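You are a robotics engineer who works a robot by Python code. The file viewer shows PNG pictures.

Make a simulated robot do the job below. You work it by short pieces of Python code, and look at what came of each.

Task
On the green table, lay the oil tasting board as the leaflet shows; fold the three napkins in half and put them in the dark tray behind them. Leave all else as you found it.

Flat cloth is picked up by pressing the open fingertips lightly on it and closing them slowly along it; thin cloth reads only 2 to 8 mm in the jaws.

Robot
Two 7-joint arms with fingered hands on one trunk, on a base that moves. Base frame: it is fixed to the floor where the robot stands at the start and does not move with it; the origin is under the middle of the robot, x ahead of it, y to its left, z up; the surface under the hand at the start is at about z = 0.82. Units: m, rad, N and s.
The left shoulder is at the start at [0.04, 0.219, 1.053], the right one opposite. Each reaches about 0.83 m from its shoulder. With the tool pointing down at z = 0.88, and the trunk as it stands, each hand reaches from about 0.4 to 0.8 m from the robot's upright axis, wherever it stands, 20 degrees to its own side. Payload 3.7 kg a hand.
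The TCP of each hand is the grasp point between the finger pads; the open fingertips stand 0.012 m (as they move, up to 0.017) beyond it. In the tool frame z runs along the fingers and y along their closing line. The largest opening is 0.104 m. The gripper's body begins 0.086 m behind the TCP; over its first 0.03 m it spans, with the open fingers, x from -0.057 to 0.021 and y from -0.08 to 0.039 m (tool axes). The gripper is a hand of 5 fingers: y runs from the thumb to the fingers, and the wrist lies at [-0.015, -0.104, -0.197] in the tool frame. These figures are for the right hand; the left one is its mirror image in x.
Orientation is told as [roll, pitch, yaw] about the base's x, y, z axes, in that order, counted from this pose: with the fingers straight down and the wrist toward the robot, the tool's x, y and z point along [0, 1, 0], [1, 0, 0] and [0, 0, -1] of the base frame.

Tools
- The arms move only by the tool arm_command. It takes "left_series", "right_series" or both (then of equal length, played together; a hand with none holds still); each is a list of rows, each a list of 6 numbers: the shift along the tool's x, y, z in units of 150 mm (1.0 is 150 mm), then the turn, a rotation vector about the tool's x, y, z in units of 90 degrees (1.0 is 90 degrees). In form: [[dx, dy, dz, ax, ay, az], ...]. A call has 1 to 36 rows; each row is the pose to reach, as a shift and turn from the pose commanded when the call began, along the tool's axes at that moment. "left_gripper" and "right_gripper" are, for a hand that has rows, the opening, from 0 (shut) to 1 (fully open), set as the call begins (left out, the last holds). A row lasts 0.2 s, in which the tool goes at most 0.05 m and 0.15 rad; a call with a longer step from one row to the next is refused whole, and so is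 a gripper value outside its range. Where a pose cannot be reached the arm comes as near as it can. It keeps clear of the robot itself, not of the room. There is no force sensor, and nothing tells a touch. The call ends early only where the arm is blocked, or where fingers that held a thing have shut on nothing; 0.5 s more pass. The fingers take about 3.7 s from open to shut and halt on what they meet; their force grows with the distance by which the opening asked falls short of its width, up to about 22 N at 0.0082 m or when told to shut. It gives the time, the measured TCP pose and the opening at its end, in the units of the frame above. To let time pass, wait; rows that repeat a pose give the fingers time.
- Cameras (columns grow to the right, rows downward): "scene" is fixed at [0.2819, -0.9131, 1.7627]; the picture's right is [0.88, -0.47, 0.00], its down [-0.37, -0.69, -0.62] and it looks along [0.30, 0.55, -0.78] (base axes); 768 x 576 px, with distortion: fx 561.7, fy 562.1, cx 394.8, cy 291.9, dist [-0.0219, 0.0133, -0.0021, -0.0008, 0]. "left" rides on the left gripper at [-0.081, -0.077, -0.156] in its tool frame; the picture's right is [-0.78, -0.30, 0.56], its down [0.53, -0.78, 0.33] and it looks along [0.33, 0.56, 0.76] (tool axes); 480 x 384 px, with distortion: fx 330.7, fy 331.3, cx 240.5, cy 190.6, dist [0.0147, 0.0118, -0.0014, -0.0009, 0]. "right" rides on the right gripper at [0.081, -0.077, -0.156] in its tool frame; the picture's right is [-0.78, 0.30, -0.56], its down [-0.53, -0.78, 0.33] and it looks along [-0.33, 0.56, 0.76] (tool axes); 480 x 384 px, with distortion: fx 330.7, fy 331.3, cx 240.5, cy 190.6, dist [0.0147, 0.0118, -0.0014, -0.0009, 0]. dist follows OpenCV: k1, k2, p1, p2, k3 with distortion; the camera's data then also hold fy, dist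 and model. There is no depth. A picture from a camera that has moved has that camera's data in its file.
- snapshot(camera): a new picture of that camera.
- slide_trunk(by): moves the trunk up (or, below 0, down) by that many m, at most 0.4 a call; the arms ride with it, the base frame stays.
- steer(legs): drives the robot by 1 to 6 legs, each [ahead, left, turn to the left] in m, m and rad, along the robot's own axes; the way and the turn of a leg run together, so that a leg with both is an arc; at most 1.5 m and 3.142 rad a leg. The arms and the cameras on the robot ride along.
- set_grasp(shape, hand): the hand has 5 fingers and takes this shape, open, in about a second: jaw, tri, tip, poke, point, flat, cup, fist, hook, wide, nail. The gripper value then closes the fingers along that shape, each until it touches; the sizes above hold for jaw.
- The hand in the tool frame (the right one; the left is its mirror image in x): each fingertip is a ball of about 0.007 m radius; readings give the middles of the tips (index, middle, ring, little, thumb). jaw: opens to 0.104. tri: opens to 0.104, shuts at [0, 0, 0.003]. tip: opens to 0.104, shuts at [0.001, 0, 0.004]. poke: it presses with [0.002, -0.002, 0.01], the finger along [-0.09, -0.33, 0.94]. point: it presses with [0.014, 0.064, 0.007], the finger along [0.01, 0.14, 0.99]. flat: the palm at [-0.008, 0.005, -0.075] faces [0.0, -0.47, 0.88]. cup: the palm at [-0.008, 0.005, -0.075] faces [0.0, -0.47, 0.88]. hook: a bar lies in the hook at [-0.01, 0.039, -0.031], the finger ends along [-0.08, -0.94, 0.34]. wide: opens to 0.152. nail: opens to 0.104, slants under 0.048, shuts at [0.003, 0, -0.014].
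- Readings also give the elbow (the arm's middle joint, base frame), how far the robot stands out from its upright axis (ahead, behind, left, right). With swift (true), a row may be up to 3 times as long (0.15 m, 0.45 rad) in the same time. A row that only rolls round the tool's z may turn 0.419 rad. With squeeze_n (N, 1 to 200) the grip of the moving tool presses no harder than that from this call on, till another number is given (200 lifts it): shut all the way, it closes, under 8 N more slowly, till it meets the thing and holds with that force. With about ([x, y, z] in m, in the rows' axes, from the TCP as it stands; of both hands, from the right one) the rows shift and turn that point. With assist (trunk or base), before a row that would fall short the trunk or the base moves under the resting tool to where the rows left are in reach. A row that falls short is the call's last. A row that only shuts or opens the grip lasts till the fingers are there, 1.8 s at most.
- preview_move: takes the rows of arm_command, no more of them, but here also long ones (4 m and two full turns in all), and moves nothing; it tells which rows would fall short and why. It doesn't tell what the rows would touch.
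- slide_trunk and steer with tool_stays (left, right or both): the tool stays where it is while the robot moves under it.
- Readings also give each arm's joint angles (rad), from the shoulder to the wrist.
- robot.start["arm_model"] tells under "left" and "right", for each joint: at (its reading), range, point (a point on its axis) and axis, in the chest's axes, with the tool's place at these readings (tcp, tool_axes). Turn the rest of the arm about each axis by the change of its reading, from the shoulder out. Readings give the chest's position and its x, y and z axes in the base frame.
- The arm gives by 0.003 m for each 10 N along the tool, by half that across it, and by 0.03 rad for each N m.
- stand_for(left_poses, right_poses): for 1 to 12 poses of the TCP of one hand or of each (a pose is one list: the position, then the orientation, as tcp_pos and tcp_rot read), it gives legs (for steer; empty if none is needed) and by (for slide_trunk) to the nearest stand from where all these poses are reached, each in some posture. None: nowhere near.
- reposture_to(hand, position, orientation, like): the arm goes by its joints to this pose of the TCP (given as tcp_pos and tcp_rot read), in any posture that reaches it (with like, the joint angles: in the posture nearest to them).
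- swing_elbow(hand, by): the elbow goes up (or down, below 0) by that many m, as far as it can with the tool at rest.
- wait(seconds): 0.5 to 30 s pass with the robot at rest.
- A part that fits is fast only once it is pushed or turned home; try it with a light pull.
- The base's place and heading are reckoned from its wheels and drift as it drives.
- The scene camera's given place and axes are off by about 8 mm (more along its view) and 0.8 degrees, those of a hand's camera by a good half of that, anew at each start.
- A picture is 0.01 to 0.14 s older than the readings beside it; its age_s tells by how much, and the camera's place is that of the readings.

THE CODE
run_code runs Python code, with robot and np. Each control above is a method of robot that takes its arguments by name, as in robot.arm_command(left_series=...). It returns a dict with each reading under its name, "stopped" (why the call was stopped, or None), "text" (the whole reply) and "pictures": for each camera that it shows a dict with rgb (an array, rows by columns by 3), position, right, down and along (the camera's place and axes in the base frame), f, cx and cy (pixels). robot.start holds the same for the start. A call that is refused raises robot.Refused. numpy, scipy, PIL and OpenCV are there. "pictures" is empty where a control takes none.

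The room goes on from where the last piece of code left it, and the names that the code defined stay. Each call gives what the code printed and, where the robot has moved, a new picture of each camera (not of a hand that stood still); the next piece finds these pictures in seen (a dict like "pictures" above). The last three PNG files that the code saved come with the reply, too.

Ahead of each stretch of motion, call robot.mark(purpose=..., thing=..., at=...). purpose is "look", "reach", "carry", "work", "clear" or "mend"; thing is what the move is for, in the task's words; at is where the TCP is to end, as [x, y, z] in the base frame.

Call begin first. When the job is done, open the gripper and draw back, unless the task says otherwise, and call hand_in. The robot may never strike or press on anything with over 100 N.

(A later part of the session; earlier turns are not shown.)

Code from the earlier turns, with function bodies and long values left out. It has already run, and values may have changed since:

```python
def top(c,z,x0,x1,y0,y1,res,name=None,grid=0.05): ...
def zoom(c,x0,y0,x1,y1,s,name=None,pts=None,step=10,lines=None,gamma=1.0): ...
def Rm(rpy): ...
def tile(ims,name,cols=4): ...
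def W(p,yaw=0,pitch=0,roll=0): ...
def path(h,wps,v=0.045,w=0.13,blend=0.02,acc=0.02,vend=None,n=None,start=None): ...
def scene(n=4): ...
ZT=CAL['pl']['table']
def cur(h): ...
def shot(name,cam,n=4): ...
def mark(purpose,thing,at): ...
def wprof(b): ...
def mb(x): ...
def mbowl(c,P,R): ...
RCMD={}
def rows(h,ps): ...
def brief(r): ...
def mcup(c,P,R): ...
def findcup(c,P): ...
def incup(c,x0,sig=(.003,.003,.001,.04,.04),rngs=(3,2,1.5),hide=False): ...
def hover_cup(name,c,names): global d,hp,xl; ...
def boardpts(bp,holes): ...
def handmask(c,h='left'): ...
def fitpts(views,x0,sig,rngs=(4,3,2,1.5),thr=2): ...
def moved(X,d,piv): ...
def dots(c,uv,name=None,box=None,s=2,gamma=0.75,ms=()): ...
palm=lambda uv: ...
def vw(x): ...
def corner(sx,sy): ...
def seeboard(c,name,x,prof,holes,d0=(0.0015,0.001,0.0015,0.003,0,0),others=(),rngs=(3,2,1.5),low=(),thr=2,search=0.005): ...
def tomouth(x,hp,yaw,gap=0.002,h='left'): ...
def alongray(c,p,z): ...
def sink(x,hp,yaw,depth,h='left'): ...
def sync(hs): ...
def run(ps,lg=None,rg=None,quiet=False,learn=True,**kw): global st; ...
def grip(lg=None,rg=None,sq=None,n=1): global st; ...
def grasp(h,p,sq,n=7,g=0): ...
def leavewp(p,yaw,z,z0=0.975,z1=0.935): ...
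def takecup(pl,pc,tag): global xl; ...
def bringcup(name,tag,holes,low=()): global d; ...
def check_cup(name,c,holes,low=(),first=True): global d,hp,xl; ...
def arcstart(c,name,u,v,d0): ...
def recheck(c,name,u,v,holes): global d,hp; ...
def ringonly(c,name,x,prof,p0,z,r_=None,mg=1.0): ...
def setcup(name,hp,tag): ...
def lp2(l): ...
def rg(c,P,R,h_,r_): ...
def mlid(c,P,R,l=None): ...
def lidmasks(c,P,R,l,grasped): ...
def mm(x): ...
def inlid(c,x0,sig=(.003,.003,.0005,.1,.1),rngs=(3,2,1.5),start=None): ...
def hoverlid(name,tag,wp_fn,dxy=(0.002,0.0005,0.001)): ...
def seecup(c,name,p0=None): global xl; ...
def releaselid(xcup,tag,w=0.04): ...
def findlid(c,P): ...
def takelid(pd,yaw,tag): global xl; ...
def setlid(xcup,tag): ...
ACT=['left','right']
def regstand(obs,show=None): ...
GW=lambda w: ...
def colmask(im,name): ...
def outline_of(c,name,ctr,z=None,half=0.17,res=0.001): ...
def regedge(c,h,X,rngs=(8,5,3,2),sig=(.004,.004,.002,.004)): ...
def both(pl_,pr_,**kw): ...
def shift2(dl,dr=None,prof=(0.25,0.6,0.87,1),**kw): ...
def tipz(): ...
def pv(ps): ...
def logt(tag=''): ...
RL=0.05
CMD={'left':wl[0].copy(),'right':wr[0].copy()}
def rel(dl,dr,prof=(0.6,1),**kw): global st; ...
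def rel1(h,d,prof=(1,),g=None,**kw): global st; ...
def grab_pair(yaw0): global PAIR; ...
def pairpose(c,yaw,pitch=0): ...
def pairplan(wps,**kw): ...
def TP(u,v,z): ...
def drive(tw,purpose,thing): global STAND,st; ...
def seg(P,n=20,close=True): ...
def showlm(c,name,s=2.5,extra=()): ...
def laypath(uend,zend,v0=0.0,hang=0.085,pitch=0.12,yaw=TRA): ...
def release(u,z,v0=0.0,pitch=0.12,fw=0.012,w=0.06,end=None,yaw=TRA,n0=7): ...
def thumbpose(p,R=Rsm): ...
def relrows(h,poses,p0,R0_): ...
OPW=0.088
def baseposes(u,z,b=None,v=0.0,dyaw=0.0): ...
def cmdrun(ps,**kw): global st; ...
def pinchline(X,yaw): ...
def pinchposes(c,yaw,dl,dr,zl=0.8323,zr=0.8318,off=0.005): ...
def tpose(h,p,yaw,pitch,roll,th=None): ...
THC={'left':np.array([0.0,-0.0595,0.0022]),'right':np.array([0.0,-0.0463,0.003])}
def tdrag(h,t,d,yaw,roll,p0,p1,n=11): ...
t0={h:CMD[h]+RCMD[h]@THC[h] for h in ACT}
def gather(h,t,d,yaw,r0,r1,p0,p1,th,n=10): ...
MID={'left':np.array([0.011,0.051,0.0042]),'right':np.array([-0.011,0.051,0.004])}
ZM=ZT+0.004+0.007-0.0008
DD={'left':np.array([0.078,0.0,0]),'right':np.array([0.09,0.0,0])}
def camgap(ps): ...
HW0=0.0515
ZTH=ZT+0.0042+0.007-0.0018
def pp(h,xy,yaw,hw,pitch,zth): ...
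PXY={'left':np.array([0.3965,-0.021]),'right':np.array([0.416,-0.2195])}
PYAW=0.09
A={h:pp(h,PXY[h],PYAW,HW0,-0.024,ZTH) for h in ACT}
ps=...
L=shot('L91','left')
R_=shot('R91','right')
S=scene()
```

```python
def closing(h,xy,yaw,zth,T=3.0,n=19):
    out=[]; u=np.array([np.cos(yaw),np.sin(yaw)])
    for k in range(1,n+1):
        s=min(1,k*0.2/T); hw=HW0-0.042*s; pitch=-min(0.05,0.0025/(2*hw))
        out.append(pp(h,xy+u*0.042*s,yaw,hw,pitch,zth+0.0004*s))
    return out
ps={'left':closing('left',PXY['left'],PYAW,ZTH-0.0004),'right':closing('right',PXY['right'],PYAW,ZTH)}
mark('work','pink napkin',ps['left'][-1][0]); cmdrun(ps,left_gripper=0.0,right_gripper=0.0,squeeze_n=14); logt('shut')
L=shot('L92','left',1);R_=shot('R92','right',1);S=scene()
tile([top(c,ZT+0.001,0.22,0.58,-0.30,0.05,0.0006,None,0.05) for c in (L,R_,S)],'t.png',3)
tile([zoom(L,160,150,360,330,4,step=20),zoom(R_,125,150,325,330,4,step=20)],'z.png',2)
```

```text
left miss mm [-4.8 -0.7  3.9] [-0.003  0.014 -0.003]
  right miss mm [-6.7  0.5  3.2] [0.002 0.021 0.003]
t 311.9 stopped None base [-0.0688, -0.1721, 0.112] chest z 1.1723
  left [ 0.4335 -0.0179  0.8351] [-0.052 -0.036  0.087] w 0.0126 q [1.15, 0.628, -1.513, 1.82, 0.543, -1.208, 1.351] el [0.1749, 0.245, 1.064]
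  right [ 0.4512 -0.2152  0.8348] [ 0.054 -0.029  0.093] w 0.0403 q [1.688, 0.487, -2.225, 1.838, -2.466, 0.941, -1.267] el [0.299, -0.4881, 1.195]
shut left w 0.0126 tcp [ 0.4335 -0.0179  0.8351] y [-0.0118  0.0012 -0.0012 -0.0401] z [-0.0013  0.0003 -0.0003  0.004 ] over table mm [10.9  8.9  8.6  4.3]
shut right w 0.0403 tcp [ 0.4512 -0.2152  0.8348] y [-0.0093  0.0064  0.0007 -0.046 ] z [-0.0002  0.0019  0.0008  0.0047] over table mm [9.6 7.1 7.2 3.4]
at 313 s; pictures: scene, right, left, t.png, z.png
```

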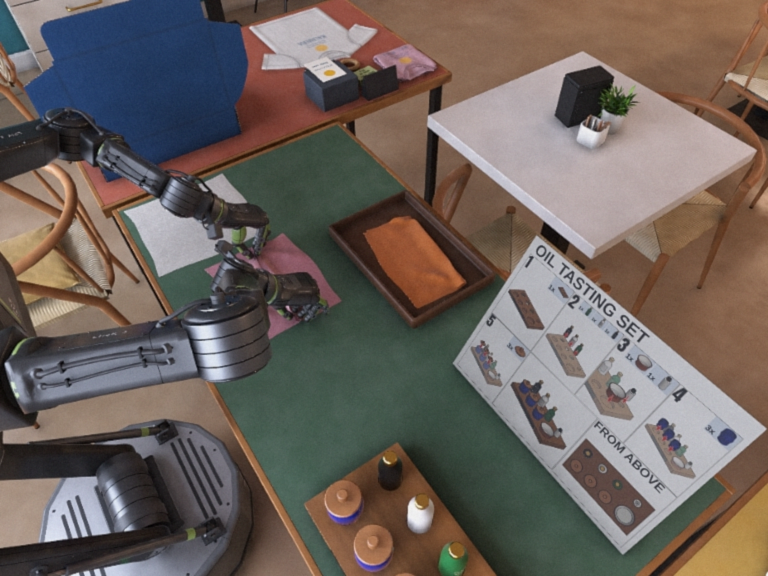

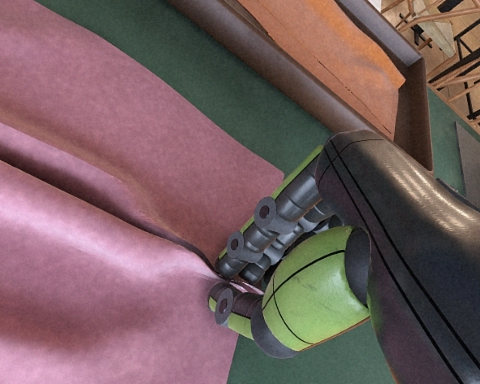

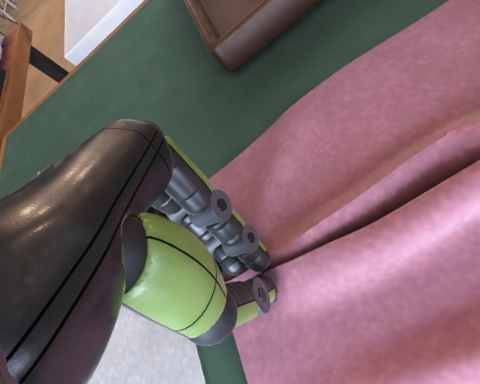

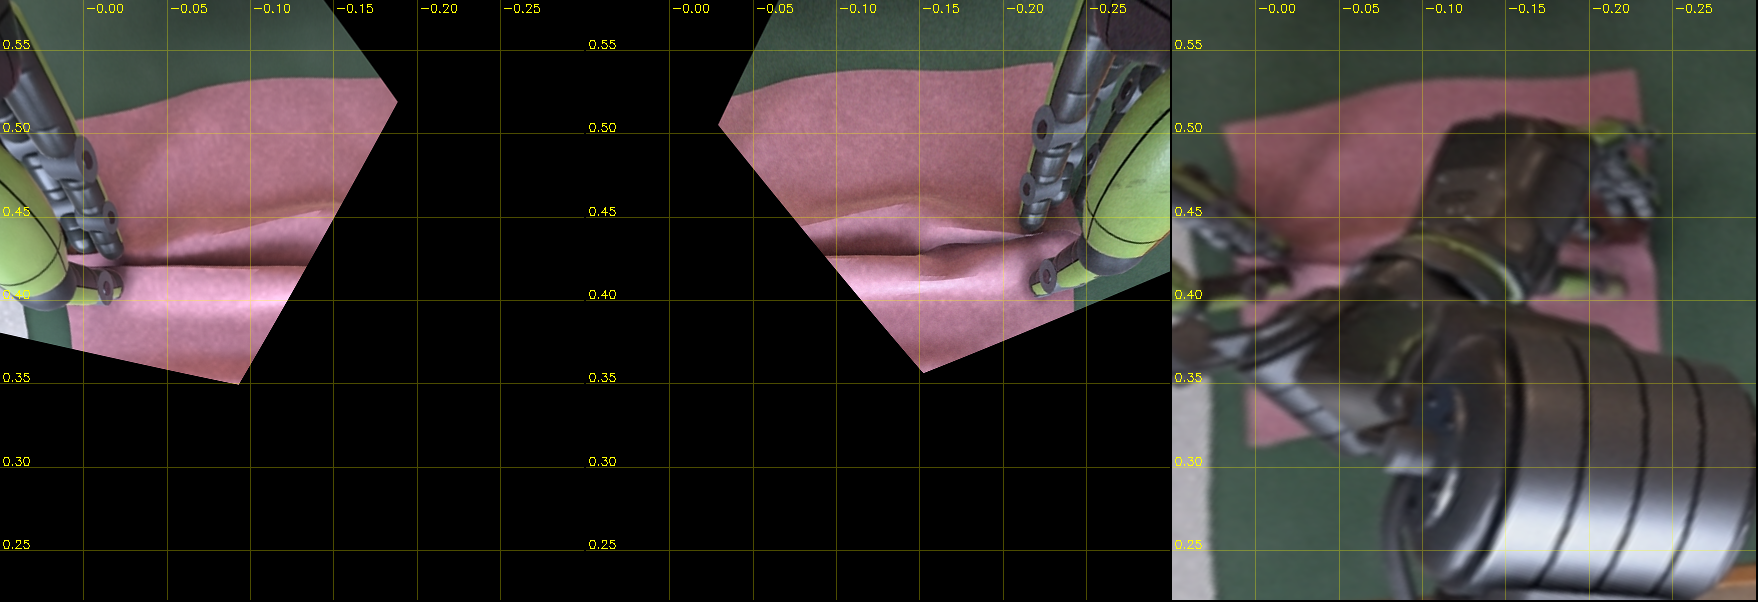

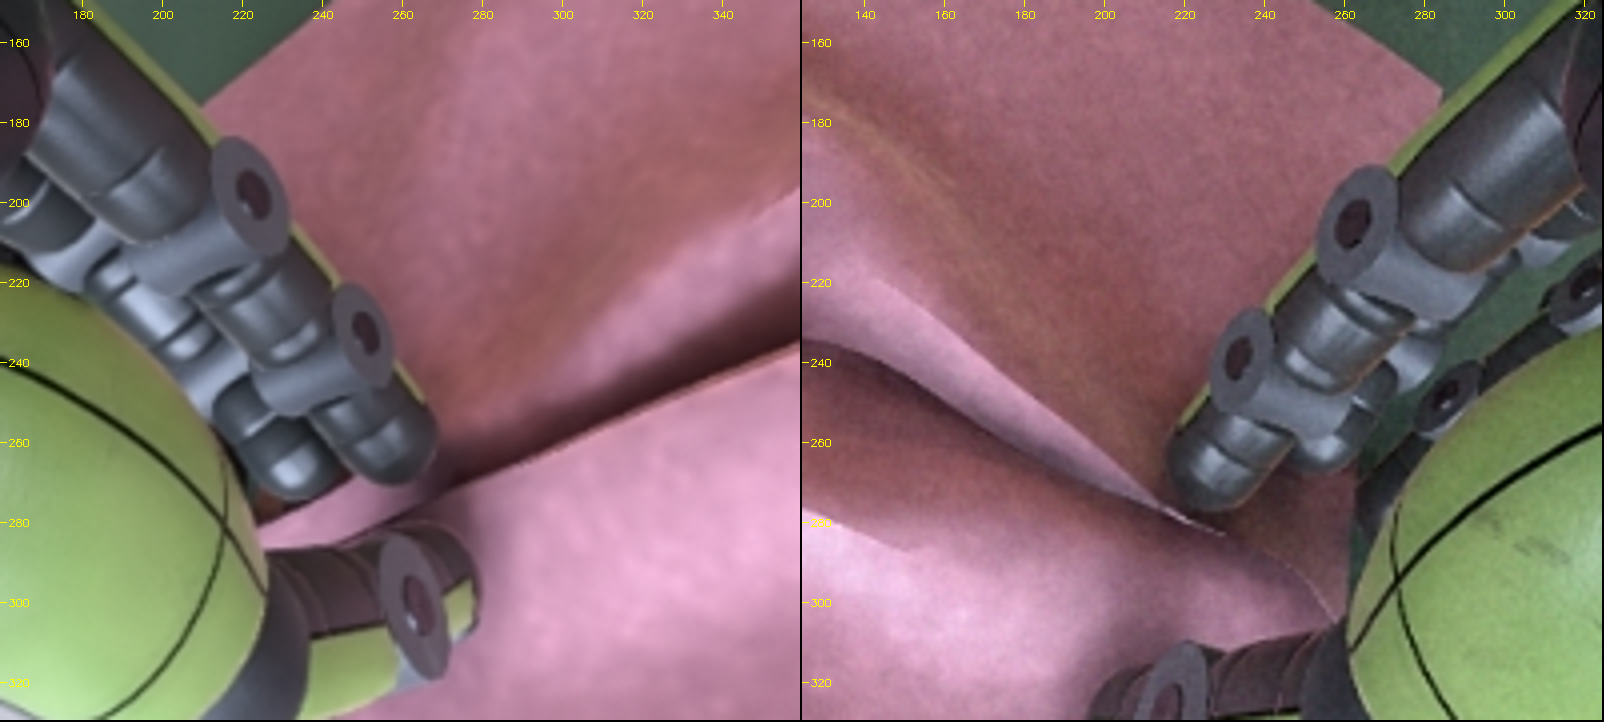

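```python
st=robot.wait(seconds=0.5); sync(ACT); logt('now'); print({h:((cur(h)[0]-CMD[h])*1000).round(1) for h in ACT})
L=shot('L93','left',2);R_=shot('R93','right',2);S=scene()
tile([top(c,ZT+0.001,0.28,0.56,-0.28,0.04,0.0005,None,0.05) for c in (L,R_,S)],'t.png',3)
tile([zoom(L,180,150,400,350,4,step=20),zoom(R_,85,150,305,350,4,step=20)],'z.png',2)
```

```text
now left w 0.005 tcp [ 0.4355 -0.0182  0.8351] y [-0.0099 -0.0042 -0.0012 -0.0255] z [-0.0015  0.002  -0.0003  0.0014] over table mm [11.1  7.1  8.6  7.3]
now right w 0.0032 tcp [ 0.4532 -0.2153  0.8337] y [-0.0084 -0.0059  0.     -0.0243] z [-0.0004  0.0013  0.001   0.0014] over table mm [8.7 6.1 5.9 6. ]
{'left': array([-2.8, -1. ,  3.9]), 'right': array([-4.6,  0.4,  2.1])}
at 314 s; pictures: scene, right, t.png, z.png
```

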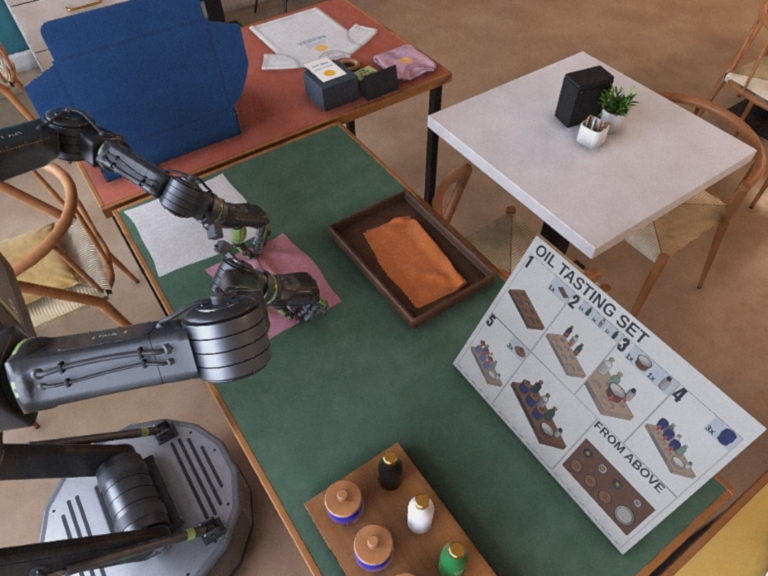

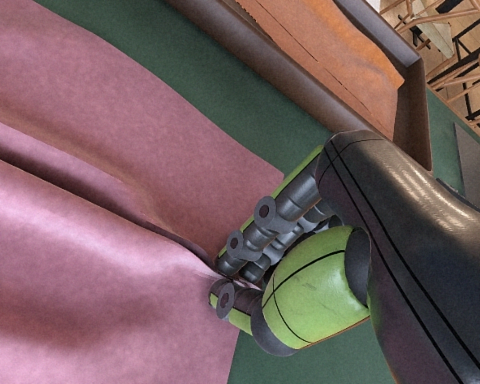

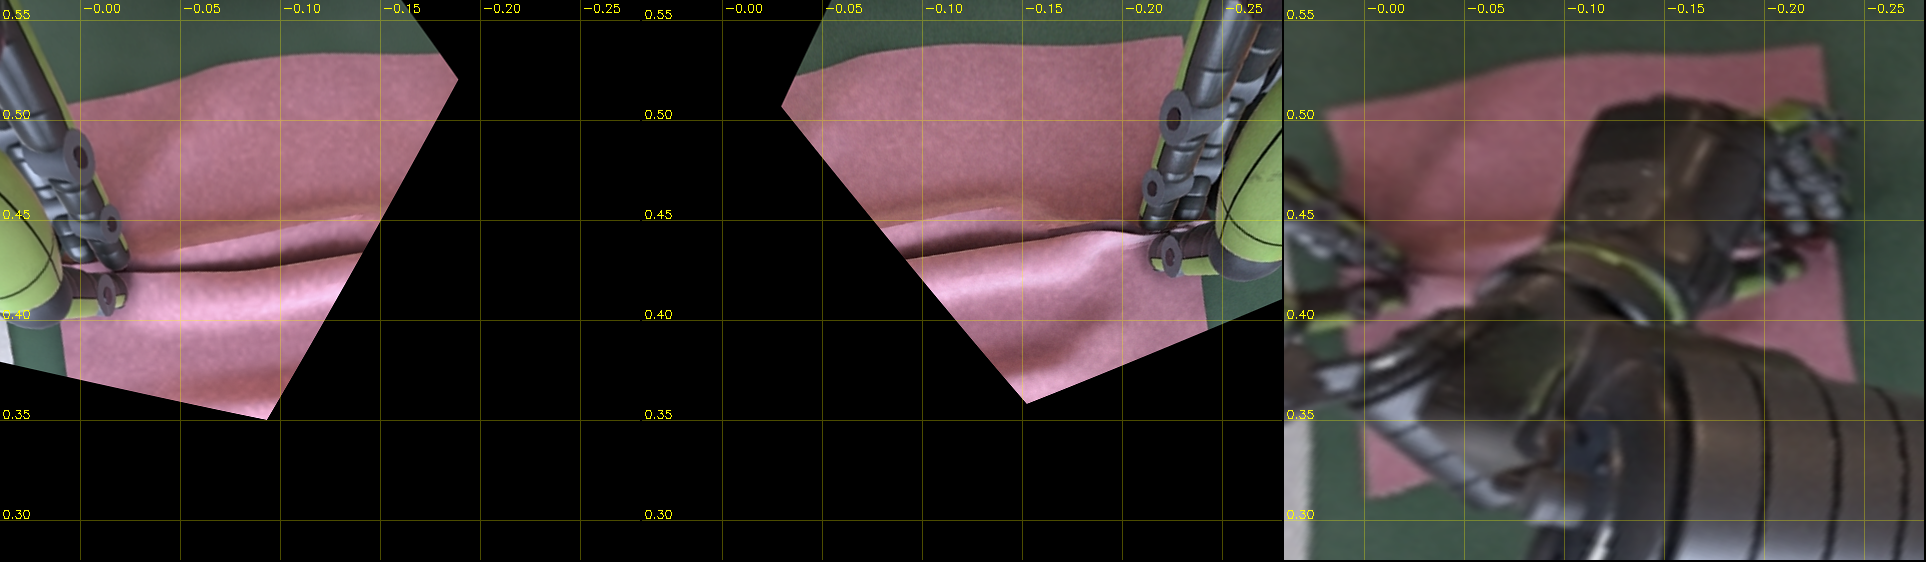

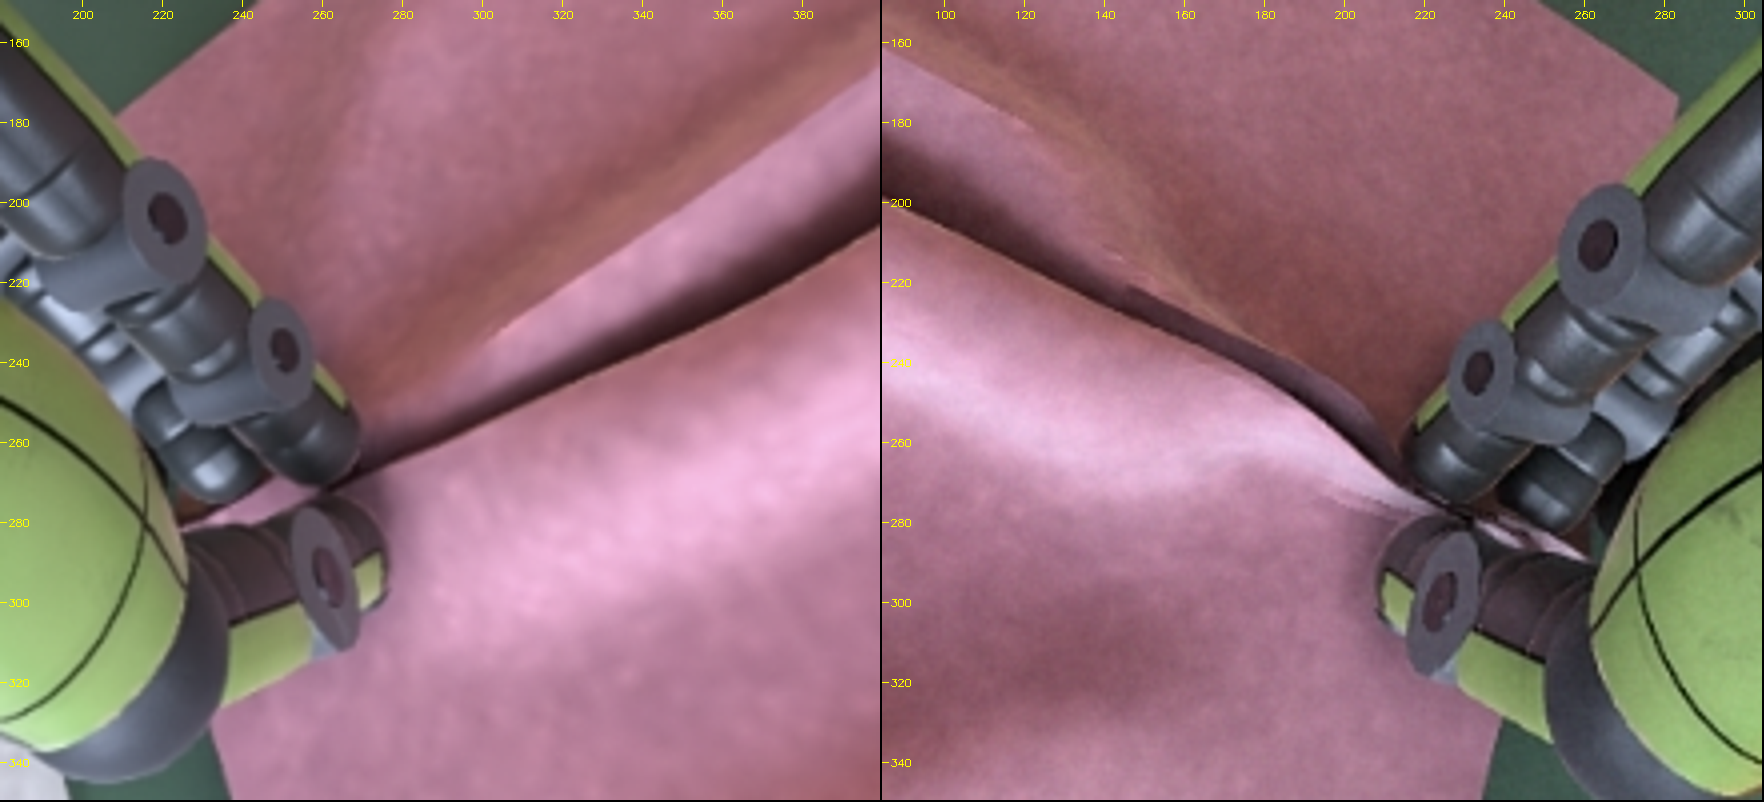

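```python
ps={h:path(h,[(CMD[h]+[-0.002,0,0.035],RCMD[h])],start=(CMD[h],RCMD[h]),n=6) for h in ACT}
mark('work','pink napkin',ps['left'][-1][0]); cmdrun(ps); logt('lift')
L=shot('L94','left',2);R_=shot('R94','right',2);S=scene()
tile([top(c,ZT+0.001,0.28,0.56,-0.28,0.04,0.0005,None,0.05) for c in (L,R_,S)],'t.png',3)
tile([zoom(L,180,150,400,350,4,step=20),zoom(R_,85,150,305,350,4,step=20)],'z.png',2)
```

```text
left miss mm [-1.1  1.3 -0.9] [-0.     0.005 -0.001]
  right miss mm [-0.6 -0.2 -2. ] [ 0.     0.002 -0.001]
t 315.4 stopped stopped in row 6 (left hand): the held thing left the tool; the commanded pose is now the measured one base [-0.0685, -0.1721, 0.112] chest z 1.172
  left [ 0.4353 -0.016   0.8653] [-0.05  -0.045  0.089] w 0.0 q [1.192, 0.648, -1.477, 1.881, 0.586, -1.271, 1.335] el [0.1761, 0.2511, 1.0761]
  right [ 0.4552 -0.2159  0.8647] [ 0.051 -0.048  0.089] w 0.0022 q [1.772, 0.503, -2.224, 1.895, -2.419, 0.969, -1.276] el [0.2939, -0.494, 1.2179]
['stopped in row 6 (left hand): the held thing left the tool; the commanded pose is now the measured one']
lift left w 0.0 tcp [ 0.4353 -0.016   0.8653] y [-0.0002  0.0035  0.0032 -0.0102] z [ 0.0024  0.0037 -0.0002  0.0044] over table mm [37.8 35.8 38.9 35.1]
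lift right w 0.0022 tcp [ 0.4552 -0.2159  0.8647] y [-0.0062 -0.0053  0.     -0.0189] z [0.001  0.0012 0.001  0.0013] over table mm [38.4 37.3 36.9 37.1]
at 317 s; pictures: scene, right, left, t.png, z.png
```

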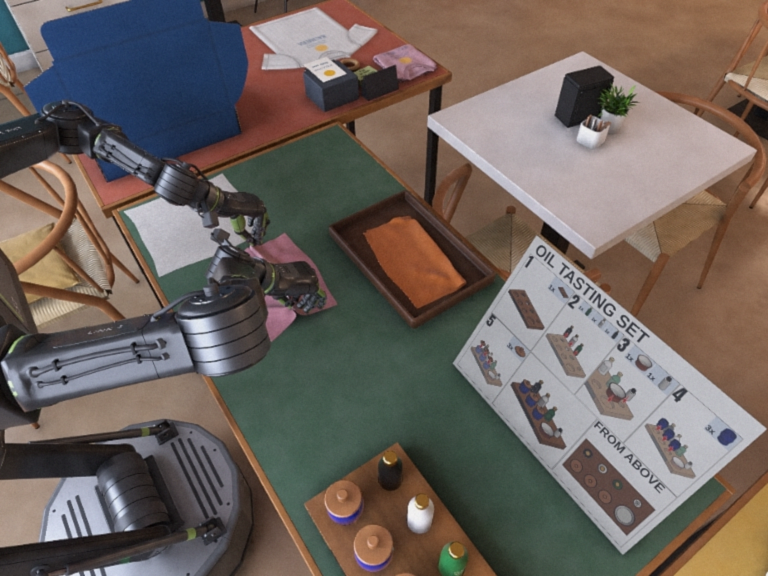

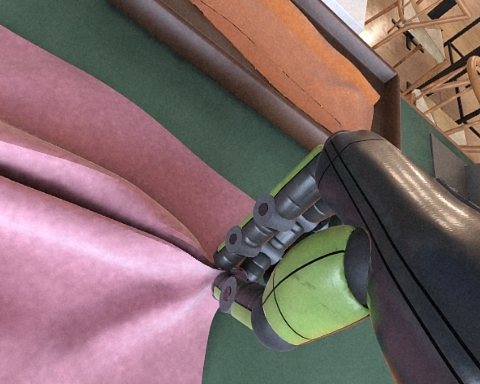

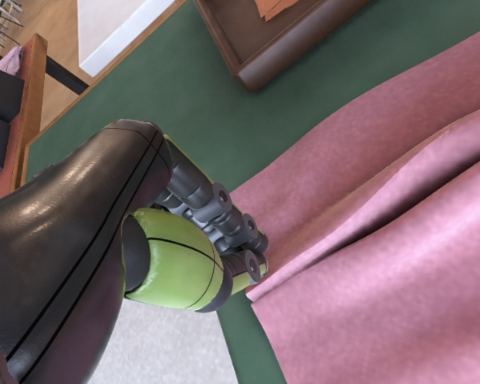

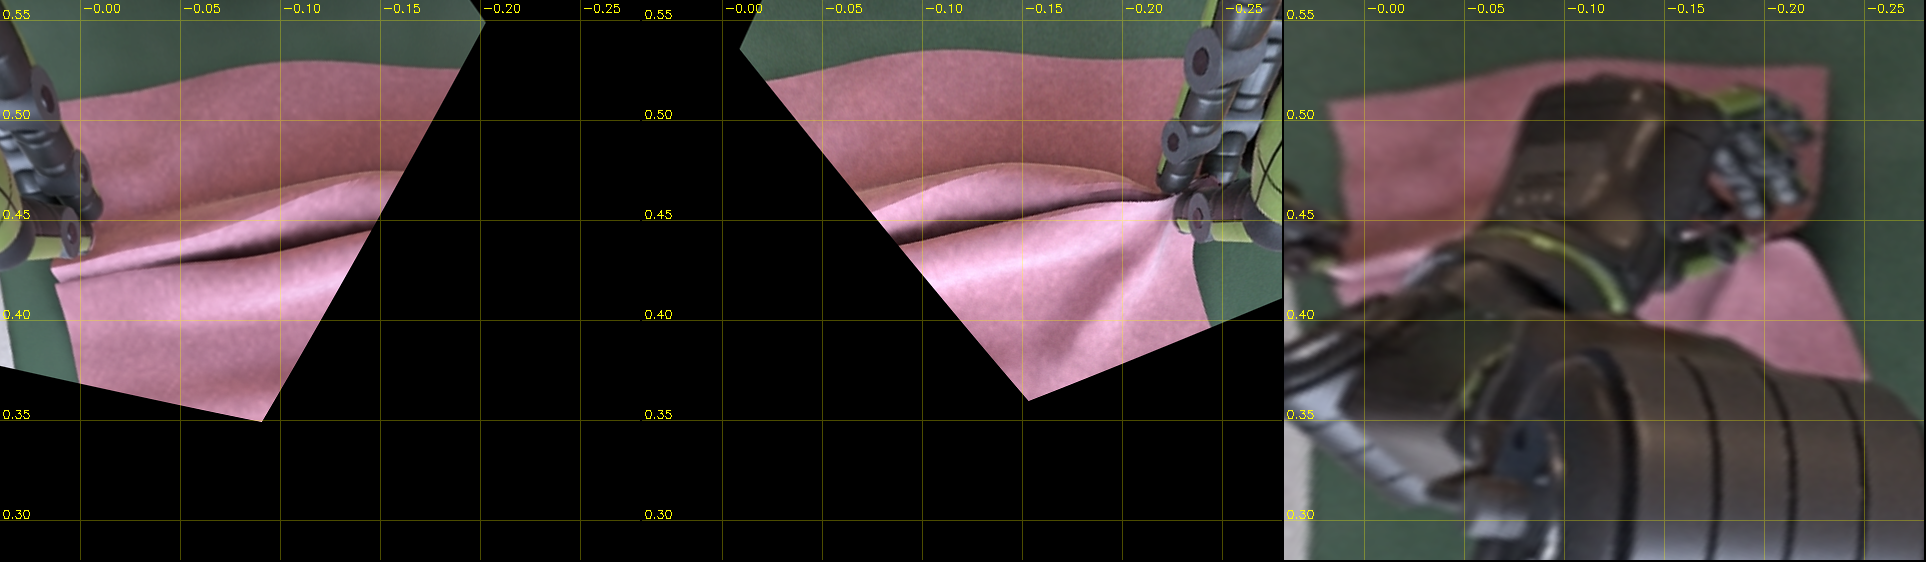

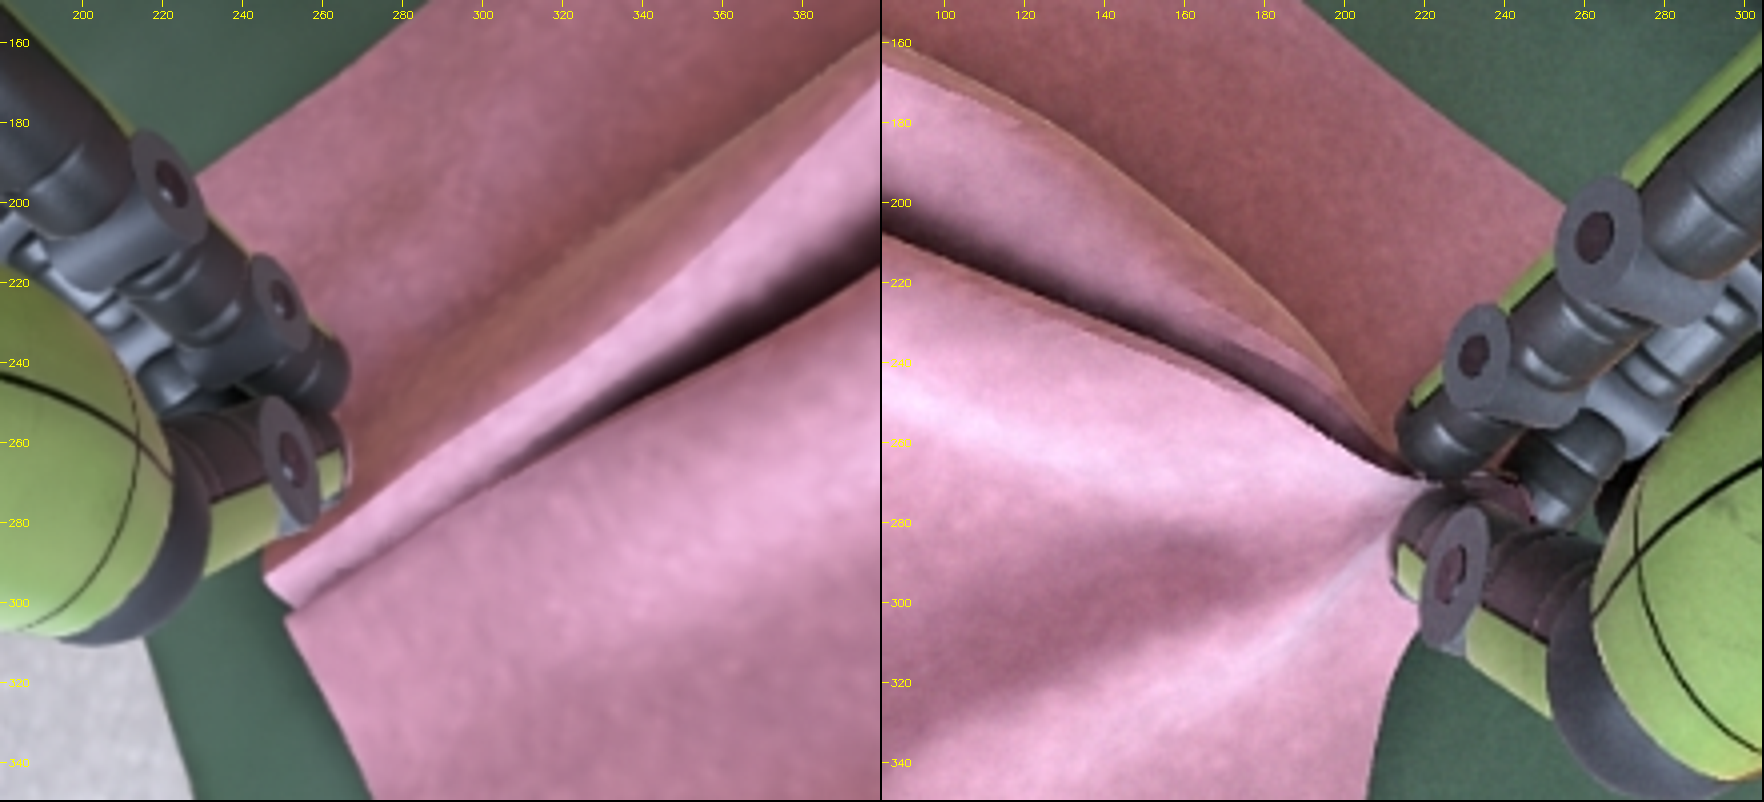

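```python
for h in ACT: RCMD[h]=cur(h)[1]; CMD[h]=cur(h)[0].copy()
A=W([0.4235,-0.018,0.8326],0.11,-0.035,-0.01)
ps={'left':path('left',[(A[0]+[0,0,0.026],A[1])],start=cur('left'),n=5)}; ps['left']+=path('left',[A],start=ps['left'][-1],n=5,acc=0.006,vend=0.002)
print(camgap({'left':ps['left'],'right':[cur('right')]*10}))
mark('mend','pink napkin',A[0]); cmdrun(ps,left_gripper=GW(0.034),squeeze_n=200); logt('astride')
L=shot('L95','left',2)
zoom(L,160,130,400,350,4,'l.png',step=20);
```

```text
0.04748241053391695
  left miss mm [ 0.4 -0.6  1.9] [-0.006 -0.002 -0.006]
t 319.4 stopped None base [-0.0685, -0.1721, 0.112] chest z 1.1723
  left [ 0.4239 -0.0186  0.8345] [-0.016 -0.036  0.104] w 0.0338 q [1.133, 0.62, -1.506, 1.868, 0.508, -1.293, 1.374] el [0.1749, 0.243, 1.0601]
  right [ 0.4551 -0.216   0.8647] [ 0.051 -0.048  0.089] w 0.0022 q [1.77, 0.503, -2.222, 1.894, -2.419, 0.967, -1.278] el [0.2949, -0.4932, 1.217]
astride left w 0.0338 tcp [ 0.4239 -0.0186  0.8345] y [ 0.0243  0.0233  0.0251 -0.0265] z [ 0.0039  0.004  -0.0002  0.0033] over table mm [6.2 5.8 9.8 4.9]
astride right w 0.0022 tcp [ 0.4551 -0.216   0.8647] y [-0.0062 -0.0053 -0.0002 -0.0189] z [ 0.001   0.0012 -0.0001  0.0013] over table mm [38.4 37.3 38.  37.1]
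at 319 s; pictures: scene, left, l.png
```

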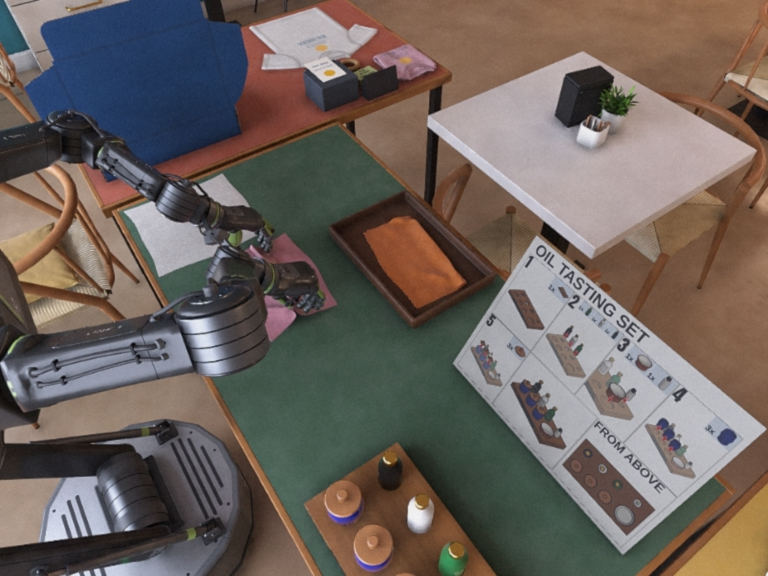

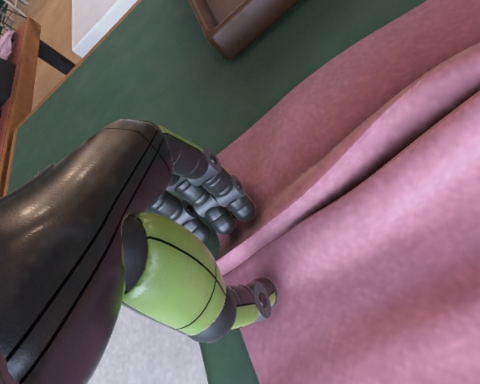

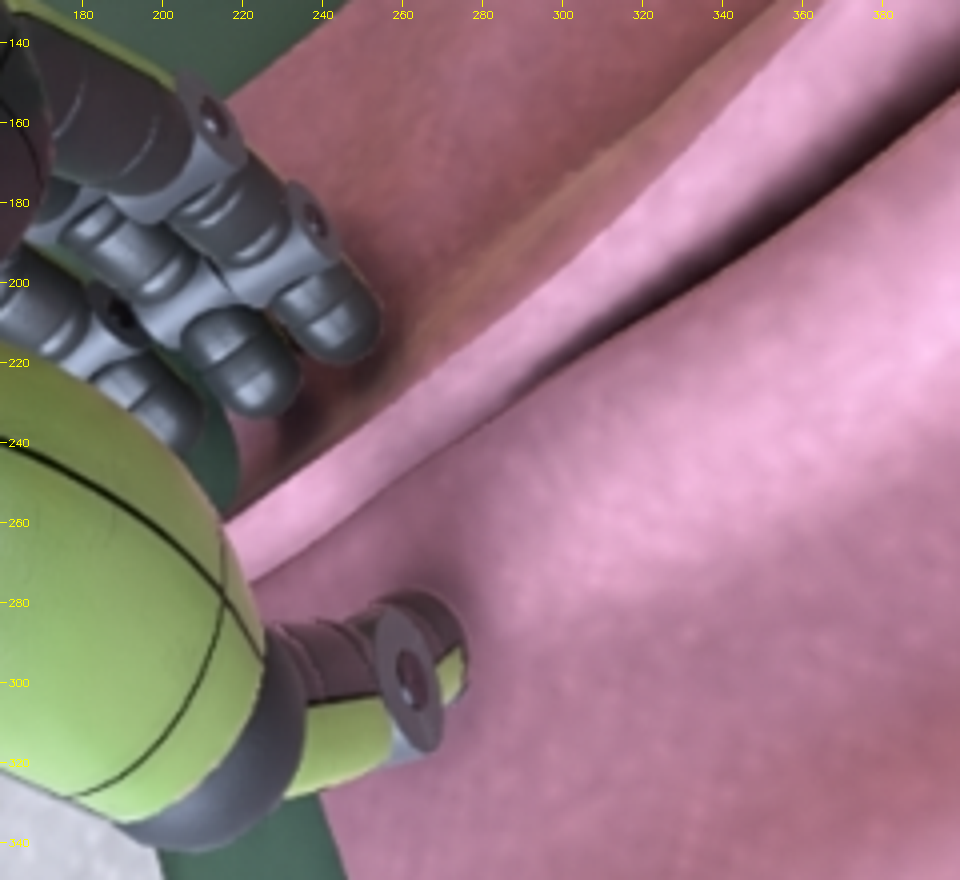

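```python
A2=W([0.4235,-0.018,0.8328],0.11,-0.008,-0.01)
mark('work','pink napkin',A2[0]); cmdrun({'left':[A2]*9},left_gripper=0.0,squeeze_n=12); logt('shut')
L=shot('L96','left',2)
zoom(L,160,130,400,350,4,'l.png',step=20);
```

```text
left miss mm [ 0.5 -0.7  2.1] [-0.001 -0.003 -0.001]
t 321.7 stopped None base [-0.0685, -0.1721, 0.112] chest z 1.1722
  left [ 0.424  -0.0187  0.8349] [-0.011 -0.01   0.109] w 0.0 q [1.141, 0.613, -1.501, 1.854, 0.543, -1.304, 1.36] el [0.1779, 0.241, 1.0608]
  right [ 0.455  -0.2159  0.865 ] [ 0.051 -0.048  0.089] w 0.0022 q [1.772, 0.503, -2.222, 1.895, -2.419, 0.969, -1.276] el [0.2939, -0.494, 1.2178]
shut left w 0.0 tcp [ 0.424  -0.0187  0.8349] y [ 0.0013  0.0011  0.0004 -0.0126] z [0.0027 0.0042 0.0013 0.0021] over table mm [6.9 5.2 7.9 7.3]
shut right w 0.0022 tcp [ 0.455  -0.2159  0.865 ] y [-0.0062 -0.0053 -0.0005 -0.0189] z [ 0.001   0.0012 -0.0001  0.0013] over table mm [38.6 37.6 38.3 37.4]
at 322 s; pictures: scene, left, l.png
```

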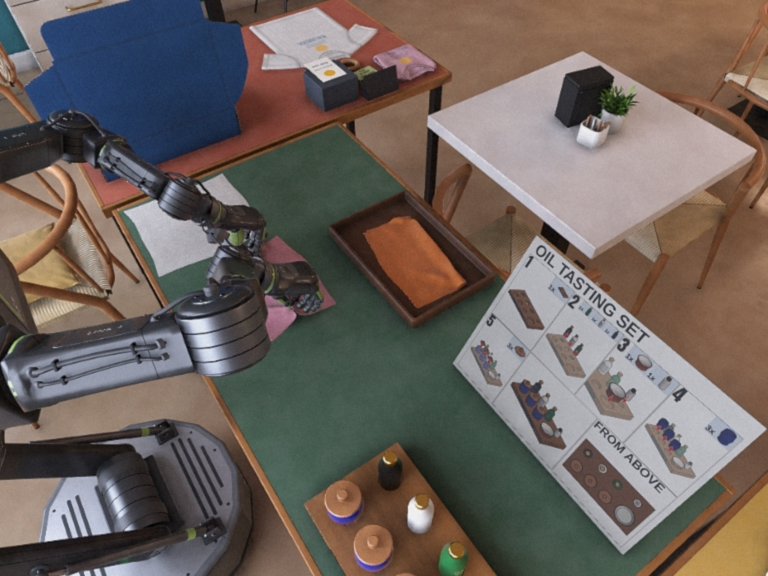

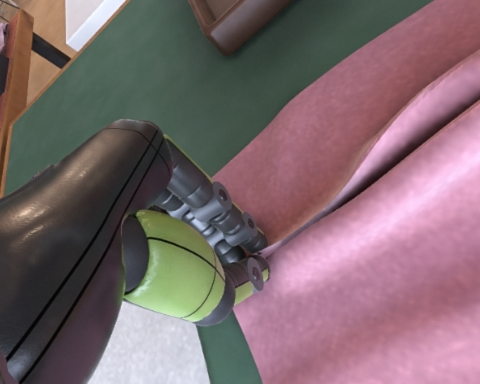

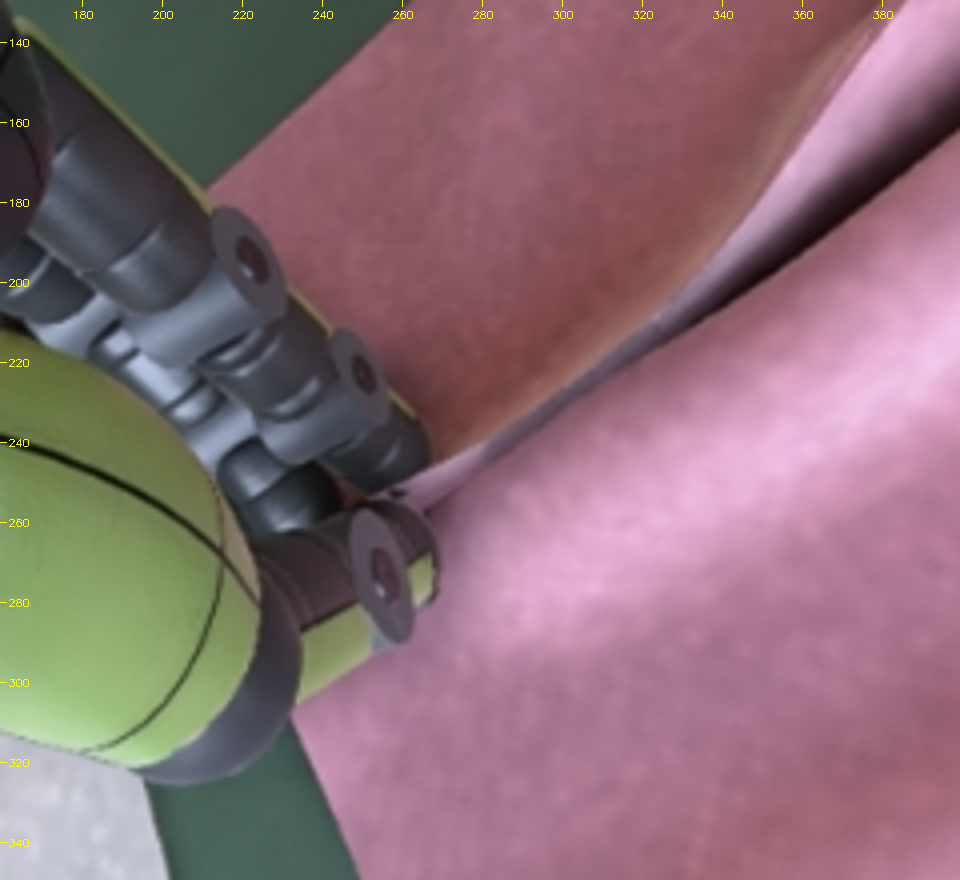

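```python
A3=W([0.4235,-0.016,0.868],0.10,-0.03,-0.05)
ps={'left':path('left',[A3],start=(CMD['left'],RCMD['left']),n=6)}
mark('work','pink napkin',A3[0]); cmdrun(ps); logt('lift')
L=shot('L97','left',2);R_=shot('R97','right',2);S=scene()
tile([top(c,ZT+0.001,0.28,0.56,-0.28,0.04,0.0005,None,0.05) for c in (L,R_,S)],'t.png',3)
tile([zoom(L,180,150,400,350,4,step=20),zoom(R_,85,150,305,350,4,step=20)],'z.png',2)
```

```text
left miss mm [-0.  -0.4  0.3] [0.005 0.001 0.001]
t 323.5 stopped None base [-0.0685, -0.1721, 0.112] chest z 1.1717
  left [ 0.4235 -0.0164  0.8683] [-0.045 -0.03   0.101] w 0.0 q [1.197, 0.658, -1.478, 1.923, 0.599, -1.312, 1.358] el [0.1749, 0.253, 1.0781]
  right [ 0.455  -0.2157  0.8651] [ 0.051 -0.048  0.089] w 0.0022 q [1.773, 0.503, -2.222, 1.897, -2.417, 0.969, -1.278] el [0.2939, -0.494, 1.2178]
lift left w 0.0 tcp [ 0.4235 -0.0164  0.8683] y [ 0.0013 -0.0002  0.0004 -0.0131] z [0.0027 0.0034 0.0013 0.0017] over table mm [40.6 39.  40.5 40.9]
lift right w 0.0022 tcp [ 0.455  -0.2157  0.8651] y [-0.0062 -0.0053  0.0004 -0.0189] z [ 0.001   0.0012 -0.0002  0.0013] over table mm [38.8 37.7 38.6 37.5]
at 323 s; pictures: scene, left, t.png, z.png
```

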